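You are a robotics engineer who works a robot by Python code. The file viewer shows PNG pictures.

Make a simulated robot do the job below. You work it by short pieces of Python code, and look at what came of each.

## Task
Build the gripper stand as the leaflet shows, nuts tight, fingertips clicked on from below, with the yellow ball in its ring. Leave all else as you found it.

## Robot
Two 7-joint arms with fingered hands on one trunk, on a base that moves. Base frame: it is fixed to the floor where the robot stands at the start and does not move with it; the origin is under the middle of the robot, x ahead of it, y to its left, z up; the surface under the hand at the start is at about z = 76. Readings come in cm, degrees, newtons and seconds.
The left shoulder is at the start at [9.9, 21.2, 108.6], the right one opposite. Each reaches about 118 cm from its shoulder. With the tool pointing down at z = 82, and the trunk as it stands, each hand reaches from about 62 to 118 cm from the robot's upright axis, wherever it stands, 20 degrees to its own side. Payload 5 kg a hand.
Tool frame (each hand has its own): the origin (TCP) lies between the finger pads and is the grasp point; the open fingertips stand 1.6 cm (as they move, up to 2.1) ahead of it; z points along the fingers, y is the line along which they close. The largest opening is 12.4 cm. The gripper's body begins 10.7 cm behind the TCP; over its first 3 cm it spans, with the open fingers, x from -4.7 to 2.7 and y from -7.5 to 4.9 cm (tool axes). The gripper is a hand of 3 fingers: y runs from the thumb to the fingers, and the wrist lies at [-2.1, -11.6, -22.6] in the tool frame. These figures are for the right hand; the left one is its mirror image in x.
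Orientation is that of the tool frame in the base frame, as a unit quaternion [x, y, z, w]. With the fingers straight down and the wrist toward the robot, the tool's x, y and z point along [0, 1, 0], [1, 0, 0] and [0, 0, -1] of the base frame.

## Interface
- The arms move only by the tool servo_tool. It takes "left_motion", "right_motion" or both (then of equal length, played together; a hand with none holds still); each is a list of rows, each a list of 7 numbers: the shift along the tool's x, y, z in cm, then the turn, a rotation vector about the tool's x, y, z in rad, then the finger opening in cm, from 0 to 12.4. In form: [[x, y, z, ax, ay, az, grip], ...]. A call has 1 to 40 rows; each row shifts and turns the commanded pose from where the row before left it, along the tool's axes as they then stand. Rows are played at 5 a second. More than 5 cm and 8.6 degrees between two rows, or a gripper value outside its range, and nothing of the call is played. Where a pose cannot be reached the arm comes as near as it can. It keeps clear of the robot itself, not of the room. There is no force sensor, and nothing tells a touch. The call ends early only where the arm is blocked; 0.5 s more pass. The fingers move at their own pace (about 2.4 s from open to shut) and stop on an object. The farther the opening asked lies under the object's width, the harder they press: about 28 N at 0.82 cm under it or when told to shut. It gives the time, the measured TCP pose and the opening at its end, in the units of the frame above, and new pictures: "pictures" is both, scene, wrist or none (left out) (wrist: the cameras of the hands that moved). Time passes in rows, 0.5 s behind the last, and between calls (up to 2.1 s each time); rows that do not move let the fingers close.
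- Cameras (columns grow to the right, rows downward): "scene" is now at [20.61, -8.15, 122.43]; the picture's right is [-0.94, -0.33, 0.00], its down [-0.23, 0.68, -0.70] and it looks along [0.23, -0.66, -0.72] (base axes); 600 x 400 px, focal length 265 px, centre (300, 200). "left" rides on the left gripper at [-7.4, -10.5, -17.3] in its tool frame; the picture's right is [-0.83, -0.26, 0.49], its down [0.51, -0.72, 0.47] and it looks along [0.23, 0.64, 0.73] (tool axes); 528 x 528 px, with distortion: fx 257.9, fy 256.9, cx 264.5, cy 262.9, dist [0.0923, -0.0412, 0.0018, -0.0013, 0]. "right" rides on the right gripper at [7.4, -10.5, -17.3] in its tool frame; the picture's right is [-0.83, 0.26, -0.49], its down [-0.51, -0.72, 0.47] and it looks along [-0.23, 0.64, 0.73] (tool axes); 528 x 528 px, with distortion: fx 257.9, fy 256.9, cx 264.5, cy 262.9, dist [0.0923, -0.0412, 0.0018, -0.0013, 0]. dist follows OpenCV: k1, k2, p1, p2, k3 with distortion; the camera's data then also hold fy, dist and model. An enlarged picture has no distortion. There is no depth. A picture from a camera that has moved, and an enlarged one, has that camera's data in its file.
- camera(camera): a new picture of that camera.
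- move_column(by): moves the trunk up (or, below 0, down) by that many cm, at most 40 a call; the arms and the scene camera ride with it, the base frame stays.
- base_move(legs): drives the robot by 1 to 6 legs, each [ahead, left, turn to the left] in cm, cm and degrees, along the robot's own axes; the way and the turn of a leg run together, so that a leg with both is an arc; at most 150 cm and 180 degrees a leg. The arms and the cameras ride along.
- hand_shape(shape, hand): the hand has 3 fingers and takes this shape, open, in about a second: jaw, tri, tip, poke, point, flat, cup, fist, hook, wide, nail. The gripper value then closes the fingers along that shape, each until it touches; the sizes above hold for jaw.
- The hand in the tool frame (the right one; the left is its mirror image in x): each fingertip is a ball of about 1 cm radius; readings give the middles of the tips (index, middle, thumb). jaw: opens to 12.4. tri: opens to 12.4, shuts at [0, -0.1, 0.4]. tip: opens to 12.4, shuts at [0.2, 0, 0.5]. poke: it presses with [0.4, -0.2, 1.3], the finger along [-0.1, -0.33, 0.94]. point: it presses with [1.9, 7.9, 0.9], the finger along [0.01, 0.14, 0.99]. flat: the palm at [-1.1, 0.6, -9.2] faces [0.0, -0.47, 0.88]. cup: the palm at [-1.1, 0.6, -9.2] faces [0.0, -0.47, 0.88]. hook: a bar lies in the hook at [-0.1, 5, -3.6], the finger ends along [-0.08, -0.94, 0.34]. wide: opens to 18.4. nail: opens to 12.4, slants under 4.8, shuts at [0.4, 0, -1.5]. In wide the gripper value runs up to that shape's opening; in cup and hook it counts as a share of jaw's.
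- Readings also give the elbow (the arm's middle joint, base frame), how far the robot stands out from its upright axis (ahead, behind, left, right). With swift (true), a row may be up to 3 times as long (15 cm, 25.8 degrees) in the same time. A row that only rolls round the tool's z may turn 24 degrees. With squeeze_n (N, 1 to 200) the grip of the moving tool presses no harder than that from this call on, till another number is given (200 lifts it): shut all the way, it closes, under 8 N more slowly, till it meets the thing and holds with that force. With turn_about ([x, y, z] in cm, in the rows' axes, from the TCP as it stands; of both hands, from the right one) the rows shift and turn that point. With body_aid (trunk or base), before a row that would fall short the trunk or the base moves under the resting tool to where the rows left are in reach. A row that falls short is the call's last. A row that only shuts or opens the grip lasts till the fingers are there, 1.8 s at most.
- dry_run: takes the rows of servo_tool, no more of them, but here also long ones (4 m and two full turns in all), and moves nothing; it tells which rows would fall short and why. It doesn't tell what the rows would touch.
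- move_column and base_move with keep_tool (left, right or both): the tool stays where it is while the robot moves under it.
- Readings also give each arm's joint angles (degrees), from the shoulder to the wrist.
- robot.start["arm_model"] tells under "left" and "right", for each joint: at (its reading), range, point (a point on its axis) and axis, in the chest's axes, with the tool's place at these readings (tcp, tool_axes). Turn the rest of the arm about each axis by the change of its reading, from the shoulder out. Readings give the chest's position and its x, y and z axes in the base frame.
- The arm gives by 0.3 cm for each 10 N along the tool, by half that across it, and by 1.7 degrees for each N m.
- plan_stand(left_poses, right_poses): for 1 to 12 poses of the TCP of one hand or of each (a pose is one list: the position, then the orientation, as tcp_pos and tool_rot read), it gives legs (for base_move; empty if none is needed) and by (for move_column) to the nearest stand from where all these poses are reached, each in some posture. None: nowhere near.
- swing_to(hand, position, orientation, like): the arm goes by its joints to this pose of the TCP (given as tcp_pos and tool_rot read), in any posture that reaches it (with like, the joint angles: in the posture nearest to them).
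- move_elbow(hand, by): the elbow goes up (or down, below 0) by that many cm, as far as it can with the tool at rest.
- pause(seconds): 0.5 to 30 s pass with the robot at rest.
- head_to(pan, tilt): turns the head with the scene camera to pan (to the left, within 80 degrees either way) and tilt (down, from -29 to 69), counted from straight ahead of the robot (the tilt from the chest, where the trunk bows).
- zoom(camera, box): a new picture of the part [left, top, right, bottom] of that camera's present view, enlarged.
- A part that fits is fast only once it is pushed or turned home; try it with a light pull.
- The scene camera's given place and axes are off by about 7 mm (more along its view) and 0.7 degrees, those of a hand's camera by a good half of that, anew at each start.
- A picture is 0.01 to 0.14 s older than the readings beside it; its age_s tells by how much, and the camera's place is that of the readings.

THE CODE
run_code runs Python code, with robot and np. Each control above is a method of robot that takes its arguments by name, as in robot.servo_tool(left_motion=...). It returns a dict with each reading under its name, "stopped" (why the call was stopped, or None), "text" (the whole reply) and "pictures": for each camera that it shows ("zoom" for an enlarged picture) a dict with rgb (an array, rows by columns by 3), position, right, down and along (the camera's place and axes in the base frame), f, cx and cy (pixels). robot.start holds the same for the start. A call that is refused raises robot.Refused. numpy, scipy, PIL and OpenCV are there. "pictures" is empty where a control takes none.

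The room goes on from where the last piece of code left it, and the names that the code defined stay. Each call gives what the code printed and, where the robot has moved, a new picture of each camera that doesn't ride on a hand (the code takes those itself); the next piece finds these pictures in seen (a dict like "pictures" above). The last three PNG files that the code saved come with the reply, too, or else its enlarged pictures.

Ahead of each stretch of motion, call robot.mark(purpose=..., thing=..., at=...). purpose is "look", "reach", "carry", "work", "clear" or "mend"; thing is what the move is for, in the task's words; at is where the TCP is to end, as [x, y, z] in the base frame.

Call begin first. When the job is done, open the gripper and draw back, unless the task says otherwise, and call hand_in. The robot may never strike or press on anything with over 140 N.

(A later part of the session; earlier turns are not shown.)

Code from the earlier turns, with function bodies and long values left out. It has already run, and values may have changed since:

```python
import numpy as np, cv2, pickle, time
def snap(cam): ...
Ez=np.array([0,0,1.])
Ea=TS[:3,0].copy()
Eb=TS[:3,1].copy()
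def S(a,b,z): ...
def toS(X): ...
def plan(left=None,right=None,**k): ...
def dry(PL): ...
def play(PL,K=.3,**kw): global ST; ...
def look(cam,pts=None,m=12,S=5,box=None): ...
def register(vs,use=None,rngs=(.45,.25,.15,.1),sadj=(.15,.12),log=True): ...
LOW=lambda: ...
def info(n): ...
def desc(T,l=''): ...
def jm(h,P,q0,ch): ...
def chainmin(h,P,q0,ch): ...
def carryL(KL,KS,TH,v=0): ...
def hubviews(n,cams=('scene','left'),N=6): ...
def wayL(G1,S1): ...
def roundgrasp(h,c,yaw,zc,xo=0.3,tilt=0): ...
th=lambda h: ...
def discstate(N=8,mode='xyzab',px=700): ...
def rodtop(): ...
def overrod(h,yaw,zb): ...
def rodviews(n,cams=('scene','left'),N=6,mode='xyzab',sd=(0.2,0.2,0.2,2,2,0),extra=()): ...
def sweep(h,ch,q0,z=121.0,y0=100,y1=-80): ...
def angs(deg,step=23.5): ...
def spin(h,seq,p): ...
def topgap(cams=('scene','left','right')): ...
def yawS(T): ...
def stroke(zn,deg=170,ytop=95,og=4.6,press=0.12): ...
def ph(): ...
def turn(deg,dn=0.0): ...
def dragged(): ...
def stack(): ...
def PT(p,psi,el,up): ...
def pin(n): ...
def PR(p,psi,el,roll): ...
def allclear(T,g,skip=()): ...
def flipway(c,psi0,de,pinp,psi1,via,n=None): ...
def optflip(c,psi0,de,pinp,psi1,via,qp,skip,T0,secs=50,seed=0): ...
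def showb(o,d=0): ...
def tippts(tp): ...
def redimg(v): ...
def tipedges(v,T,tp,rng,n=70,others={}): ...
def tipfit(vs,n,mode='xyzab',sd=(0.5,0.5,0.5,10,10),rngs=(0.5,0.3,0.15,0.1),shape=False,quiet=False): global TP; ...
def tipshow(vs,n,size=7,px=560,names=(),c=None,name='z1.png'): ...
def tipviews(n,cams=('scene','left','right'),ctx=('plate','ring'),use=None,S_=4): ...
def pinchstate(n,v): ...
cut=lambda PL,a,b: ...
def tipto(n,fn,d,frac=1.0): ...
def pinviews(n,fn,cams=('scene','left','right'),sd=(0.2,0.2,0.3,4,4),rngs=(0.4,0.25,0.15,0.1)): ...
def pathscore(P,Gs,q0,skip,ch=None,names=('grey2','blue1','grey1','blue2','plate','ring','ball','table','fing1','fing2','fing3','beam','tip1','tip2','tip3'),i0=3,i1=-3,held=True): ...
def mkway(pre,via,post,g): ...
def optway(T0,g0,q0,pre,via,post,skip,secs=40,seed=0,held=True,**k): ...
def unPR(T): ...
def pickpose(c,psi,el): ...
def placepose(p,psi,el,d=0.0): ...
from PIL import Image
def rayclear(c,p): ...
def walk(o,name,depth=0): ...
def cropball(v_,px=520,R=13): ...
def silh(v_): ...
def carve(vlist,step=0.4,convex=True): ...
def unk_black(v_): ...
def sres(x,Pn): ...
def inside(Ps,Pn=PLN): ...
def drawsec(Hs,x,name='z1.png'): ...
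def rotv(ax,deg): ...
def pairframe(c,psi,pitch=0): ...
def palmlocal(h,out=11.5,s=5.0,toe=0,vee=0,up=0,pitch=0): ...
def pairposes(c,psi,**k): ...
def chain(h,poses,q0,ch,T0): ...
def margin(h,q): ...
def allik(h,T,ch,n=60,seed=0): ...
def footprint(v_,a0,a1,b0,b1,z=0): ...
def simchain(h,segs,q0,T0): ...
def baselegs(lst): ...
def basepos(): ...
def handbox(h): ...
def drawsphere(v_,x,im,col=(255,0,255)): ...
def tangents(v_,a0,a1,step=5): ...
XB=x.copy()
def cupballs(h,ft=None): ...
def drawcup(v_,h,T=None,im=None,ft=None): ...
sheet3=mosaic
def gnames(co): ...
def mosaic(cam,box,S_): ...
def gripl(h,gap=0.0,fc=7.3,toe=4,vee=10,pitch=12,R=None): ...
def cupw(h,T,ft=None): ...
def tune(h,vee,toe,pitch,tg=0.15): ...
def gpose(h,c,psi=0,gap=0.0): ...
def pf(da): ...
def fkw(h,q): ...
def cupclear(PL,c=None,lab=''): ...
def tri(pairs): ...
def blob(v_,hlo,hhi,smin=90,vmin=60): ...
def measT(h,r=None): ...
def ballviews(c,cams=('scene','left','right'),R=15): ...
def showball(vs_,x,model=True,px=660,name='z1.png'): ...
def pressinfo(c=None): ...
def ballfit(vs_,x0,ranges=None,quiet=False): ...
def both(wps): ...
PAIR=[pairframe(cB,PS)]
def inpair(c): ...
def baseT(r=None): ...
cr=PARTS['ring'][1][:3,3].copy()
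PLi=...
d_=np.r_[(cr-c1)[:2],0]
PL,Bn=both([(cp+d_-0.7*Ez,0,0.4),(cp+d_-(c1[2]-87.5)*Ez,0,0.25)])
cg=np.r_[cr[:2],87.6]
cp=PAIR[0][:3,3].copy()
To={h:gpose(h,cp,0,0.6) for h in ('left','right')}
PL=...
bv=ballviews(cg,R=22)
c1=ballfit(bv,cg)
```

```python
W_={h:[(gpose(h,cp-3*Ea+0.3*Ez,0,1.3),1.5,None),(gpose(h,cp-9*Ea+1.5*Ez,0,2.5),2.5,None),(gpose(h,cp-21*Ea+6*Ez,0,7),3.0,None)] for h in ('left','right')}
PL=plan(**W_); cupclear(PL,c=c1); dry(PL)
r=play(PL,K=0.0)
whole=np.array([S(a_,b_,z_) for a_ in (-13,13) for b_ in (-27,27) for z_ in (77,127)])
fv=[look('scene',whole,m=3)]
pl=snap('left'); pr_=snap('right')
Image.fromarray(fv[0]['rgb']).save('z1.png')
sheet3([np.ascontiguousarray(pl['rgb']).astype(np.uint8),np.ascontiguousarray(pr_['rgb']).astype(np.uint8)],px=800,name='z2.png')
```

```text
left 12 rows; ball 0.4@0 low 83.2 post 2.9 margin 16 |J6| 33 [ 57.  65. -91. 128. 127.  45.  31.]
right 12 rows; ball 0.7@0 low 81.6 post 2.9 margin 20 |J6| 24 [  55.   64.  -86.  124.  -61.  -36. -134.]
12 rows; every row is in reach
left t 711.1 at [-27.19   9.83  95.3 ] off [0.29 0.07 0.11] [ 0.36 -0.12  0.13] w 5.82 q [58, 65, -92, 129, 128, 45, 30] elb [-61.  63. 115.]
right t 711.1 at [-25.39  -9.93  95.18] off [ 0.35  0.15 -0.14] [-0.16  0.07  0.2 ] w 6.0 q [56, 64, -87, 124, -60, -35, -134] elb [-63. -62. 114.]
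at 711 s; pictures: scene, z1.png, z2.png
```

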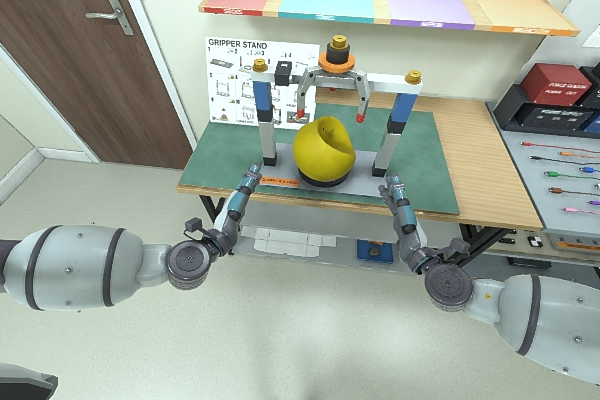

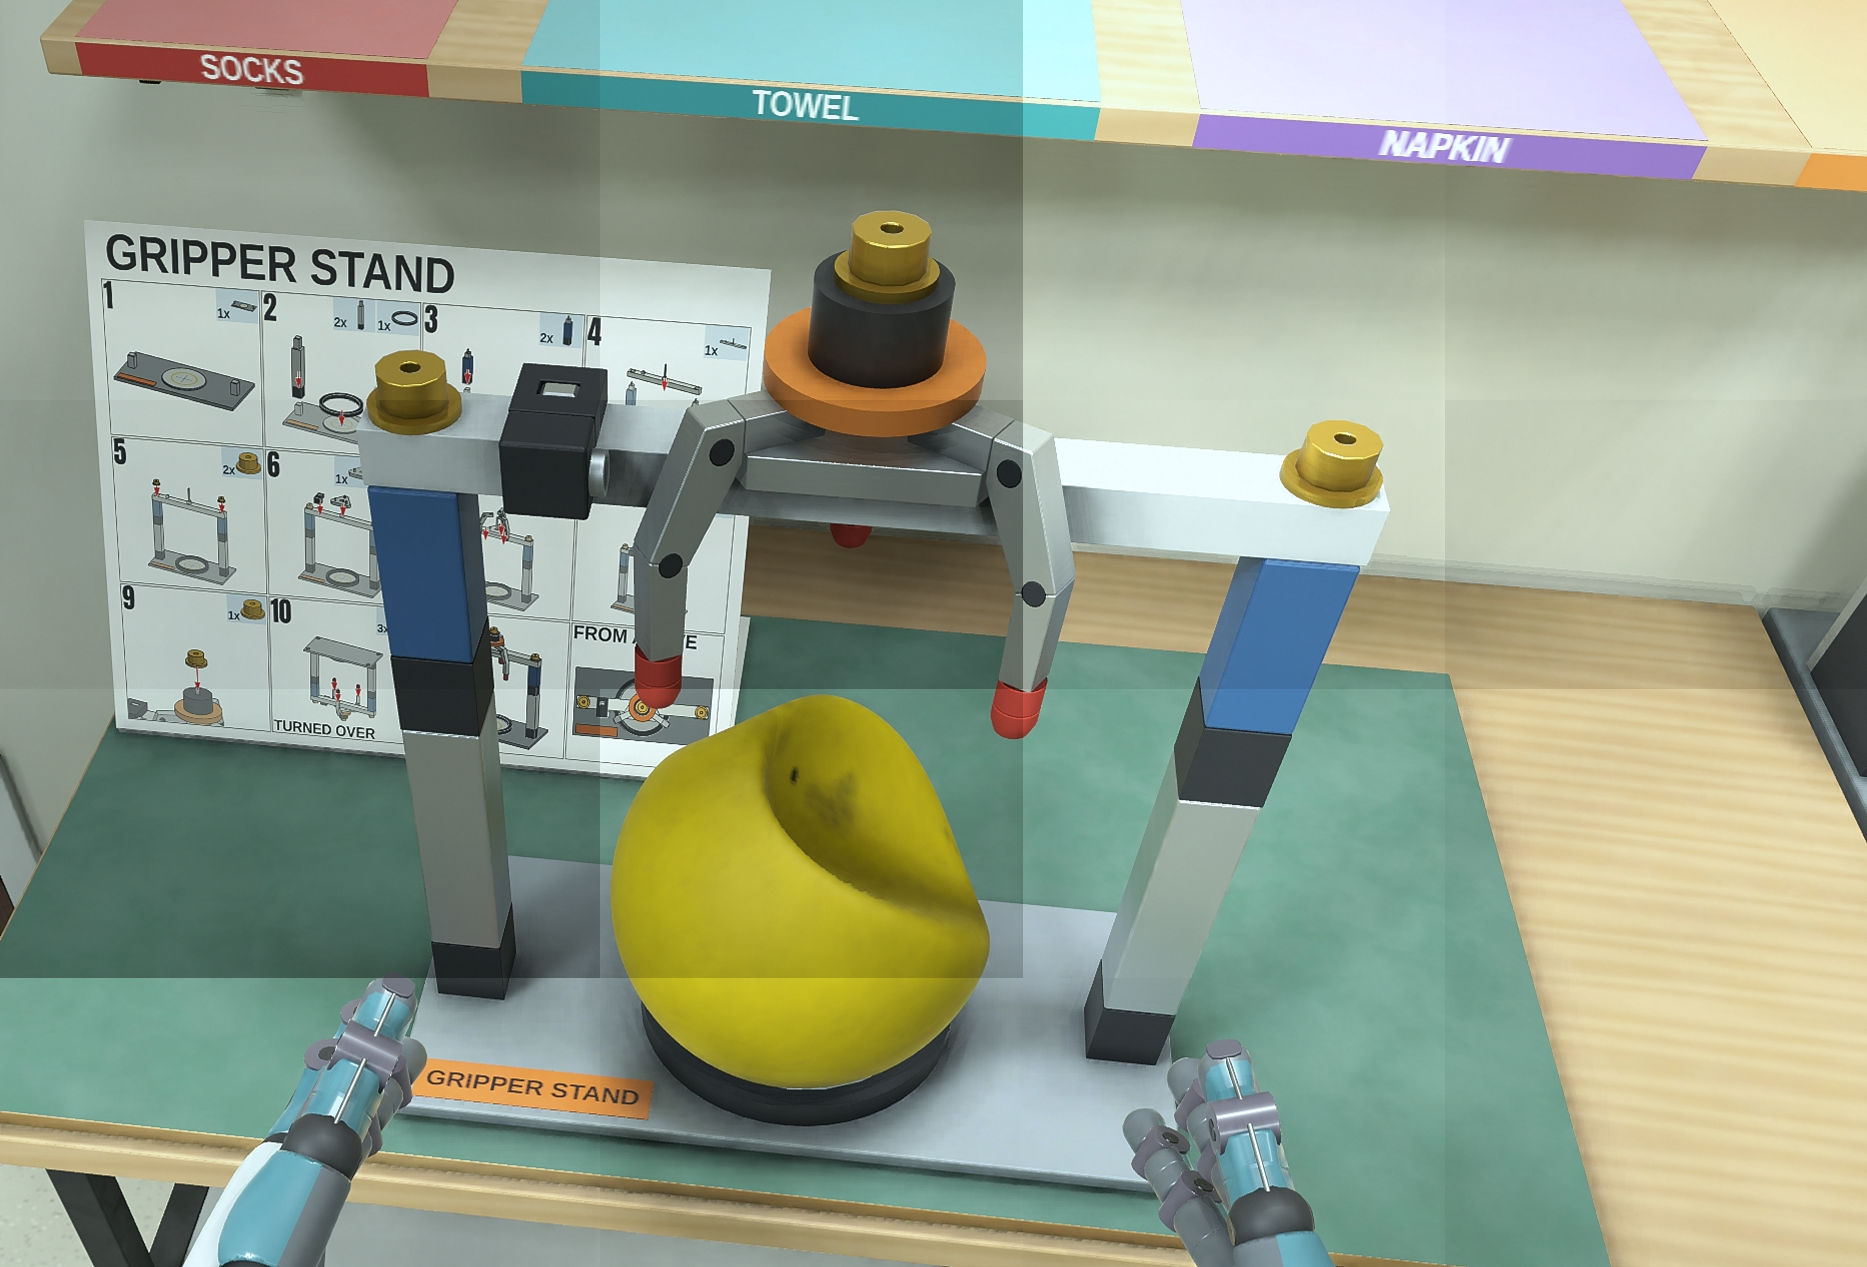

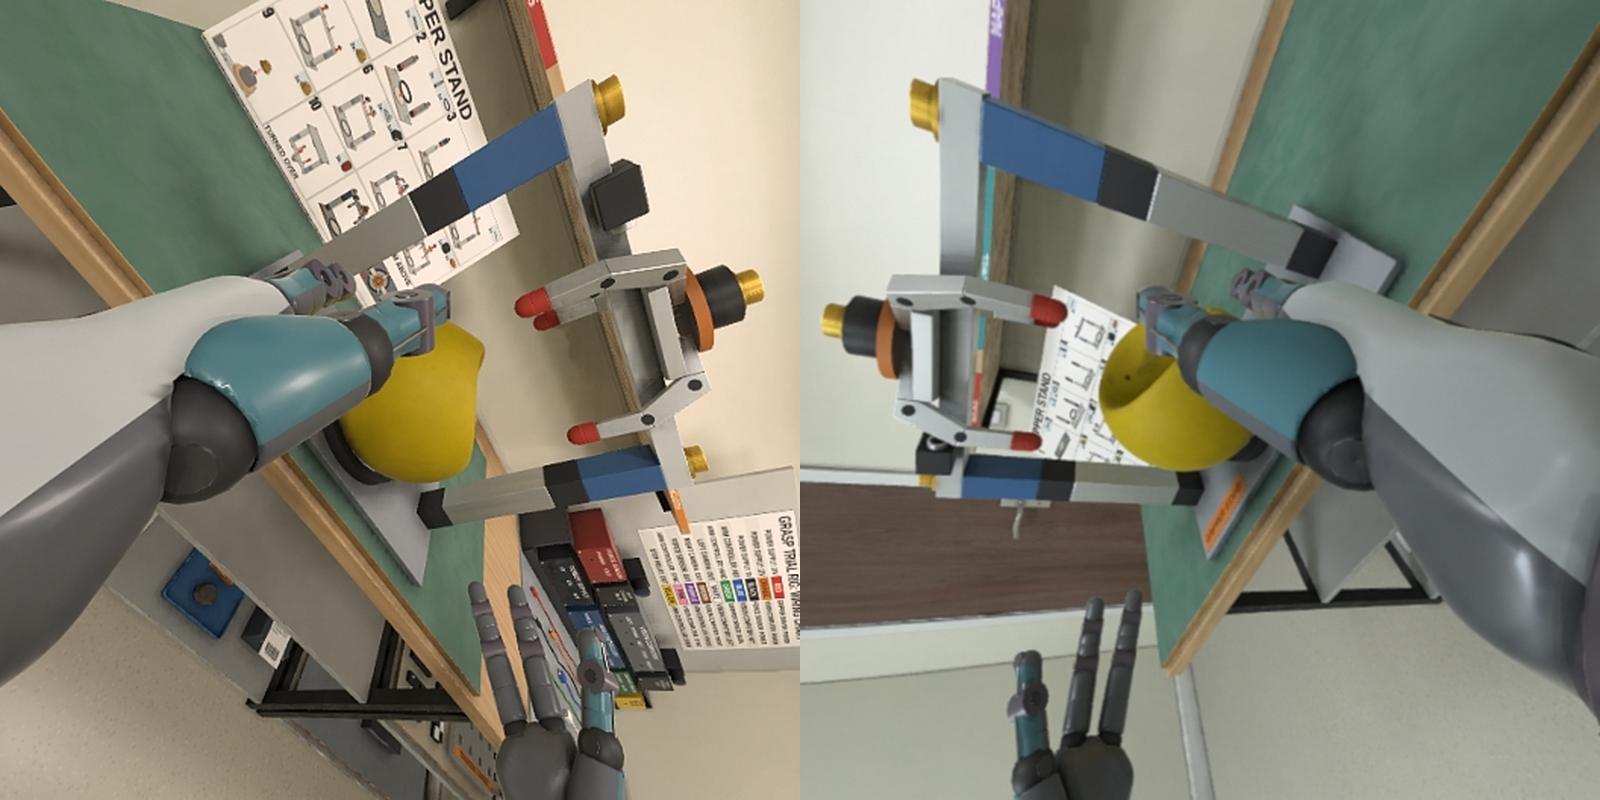

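```python
def closeup(cam,c,R=3.5):
    v_=look(cam,np.array([c+np.array([x_,y_,z_]) for x_ in (-R,R) for y_ in (-R,R) for z_ in (-R,R)]),m=2,S=5); return np.ascontiguousarray(v_['rgb'])
ims=[closeup('left',S(-4.7,7.9,105),2.2),closeup('left',S(-4.7,-8,105),2.2),closeup('left',S(9.2,0,104.5),2.5),closeup('left',S(0,0,119),5.5),
     closeup('left',S(0,19,112.5),3.8),closeup('right',S(0,-19,112.5),3.8),closeup('left',S(0,-19,80),3.0),closeup('right',S(0,19,80),3.0),
     closeup('left',S(0,19,99),3.5),closeup('right',S(0,-19,99),3.5),closeup('left',S(-8,-2,80),4.5),closeup('right',S(-2,13,113),3.8)]
sheet3(ims,px=450,cols=4)
bv=ballviews(cg,R=22); register(bv,use=LOW()); c1=ballfit(bv,cg); print('off the ring',np.round([(c1-cr)@Ea,(c1-cr)@Eb],2))
for n,fn in (('tip2','fing3'),('tip3','fing2')):
    vs,e=pinviews(n,fn,cams=('scene','left'))
sheet3(ims,px=450,cols=4)
```

```text
fit: {0: (183, 0.026), 1: (81, 0.018), 2: (65, 0.046)}
adj [[0.0, -0.01, 0.04, 0.02, -0.0, -0.01], [0.16, -0.2, 0.08, -0.08, -0.04, 0.02], [0.06, -0.03, -0.03, -0.0, 0.02, -0.05]]
ball centre [ 0.02  0.24 87.4 ] points 248 rms 0.046
off the ring [0.06 0.3 ]
fit: {0: (176, 0.026), 1: (27, 0.056)}
adj [[0.02, -0.01, 0.03, 0.02, 0.01, -0.01], [0.01, -0.1, -0.05, -0.01, 0.01, -0.06]]
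beam moved [ 0.06 -0.04 -0.08  0.06  0.4  -0.32] now [  0.04  -0.08 110.12]
fit: {0: (786, 0.026), 1: (698, 0.027)}
adj [[0.1, 0.01, -0.02, 0.05, 0.01, -0.08], [0.35, -0.06, 0.12, -0.07, 0.11, -0.29]]
tip2 edges [47, 70] cost 5.5 moved [ 0.03 -0.03 -0.06  0.47 -1.17] sd [0.02 0.01 0.02 1.32 0.8 ]
>>> off pin [0.03 0.   0.  ] along 0.00 tilt [-2.1 -0.1] pin at [ -4.64   7.91 105.42]
fit: {0: (175, 0.026), 1: (27, 0.048)}
adj [[0.02, -0.01, 0.03, 0.02, 0.0, -0.01], [0.01, -0.1, -0.06, -0.01, 0.02, -0.05]]
beam moved [ 0.04  0.01 -0.04  0.03  0.31  0.01] now [  0.08  -0.07 110.08]
fit: {0: (786, 0.025), 1: (688, 0.028)}
adj [[0.15, 0.01, -0.03, 0.04, 0.03, -0.08], [0.34, -0.07, 0.15, -0.0, 0.18, -0.25]]
tip3 edges [50, 69] cost 7.3 moved [ 0.04 -0.02 -0.05 -0.22  0.87] sd [0.02 0.02 0.02 0.63 1.29]
>>> off pin [-0.02  0.04 -0.03] along -0.03 tilt [-1.4  0.2] pin at [ -4.64  -8.01 105.4 ]
at 711 s; pictures: z1.png
```

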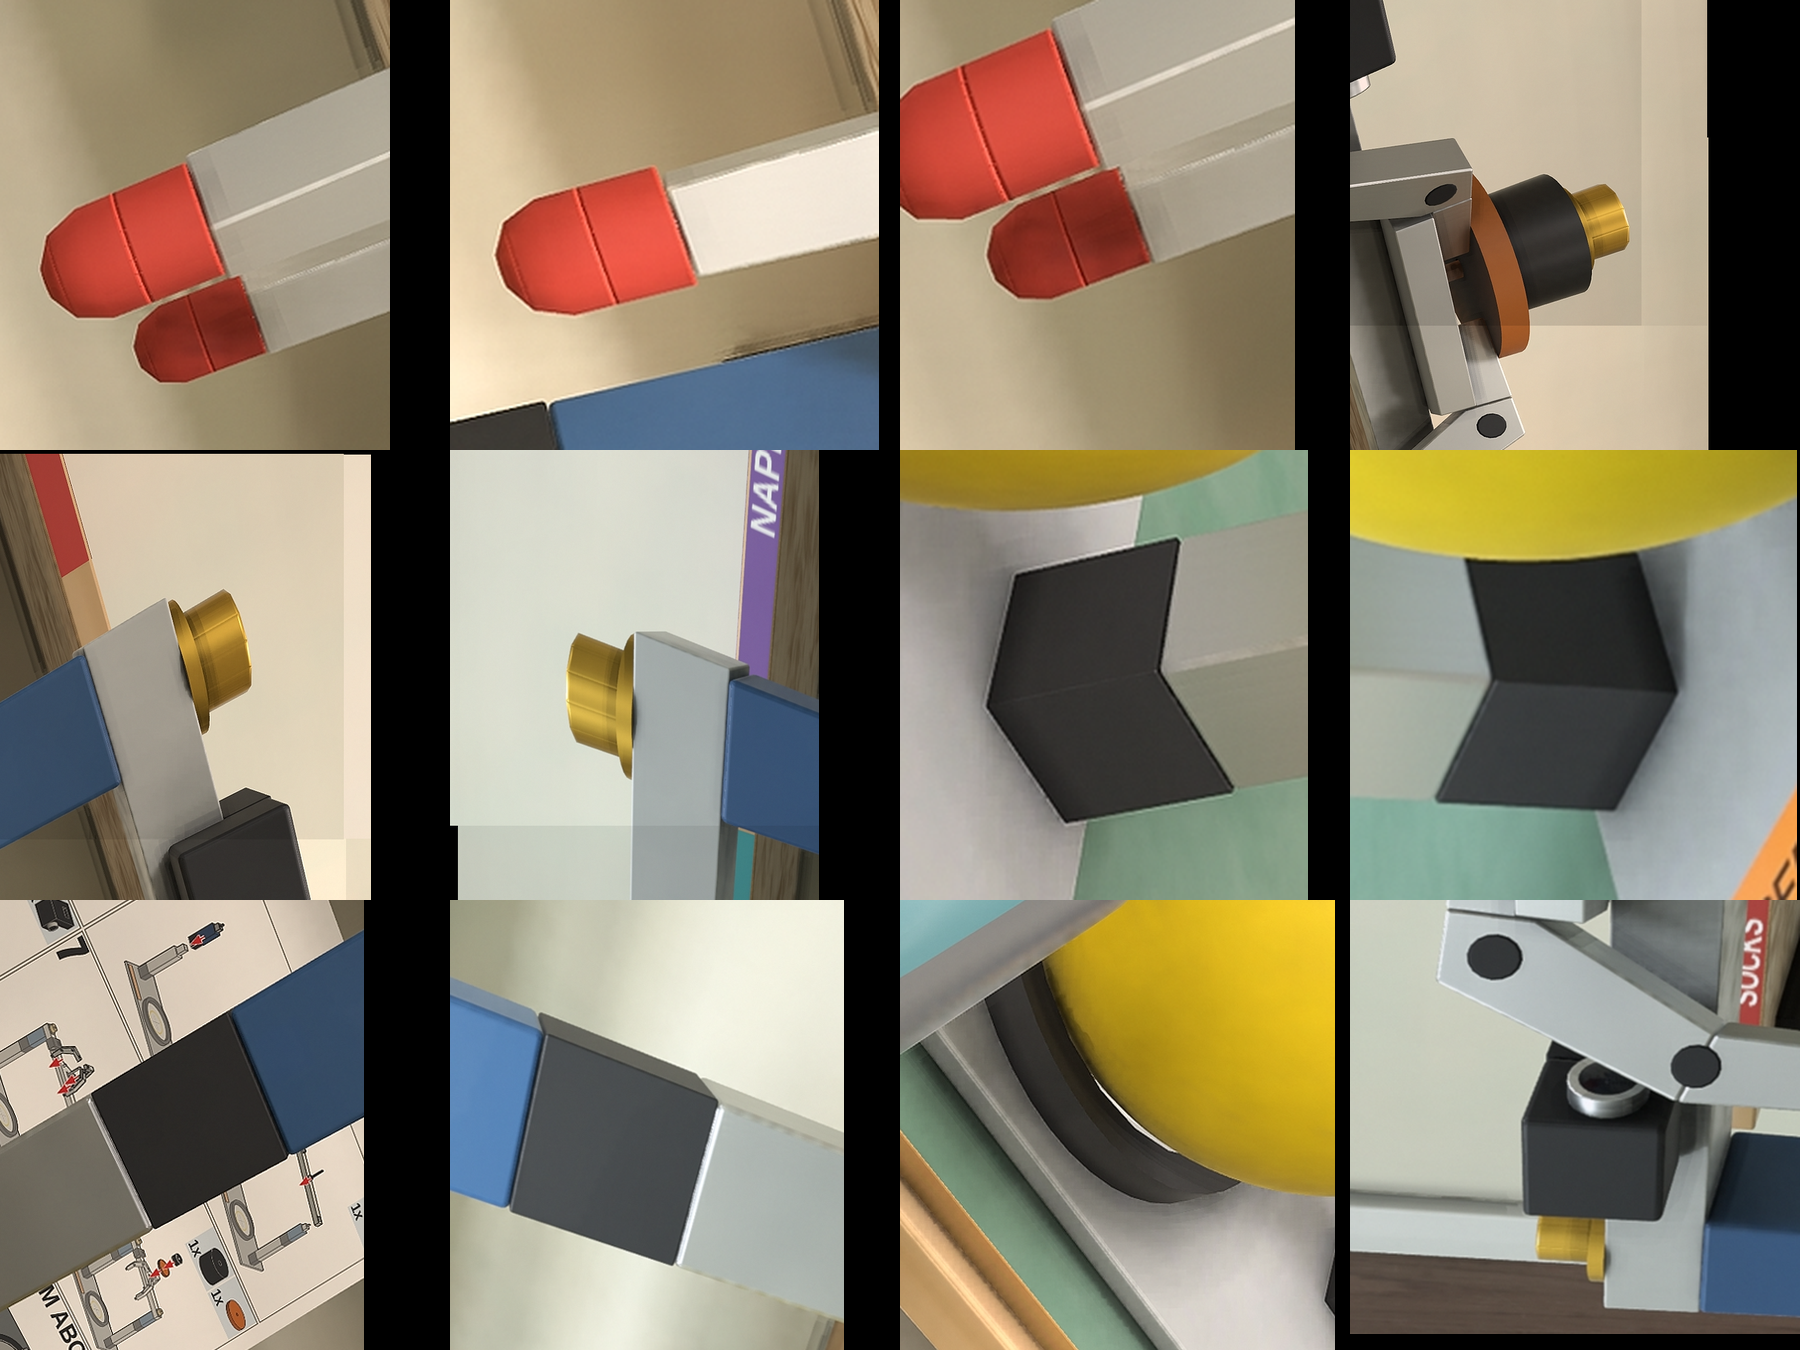

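Request:
hand_in()

```text
Handed in.
```

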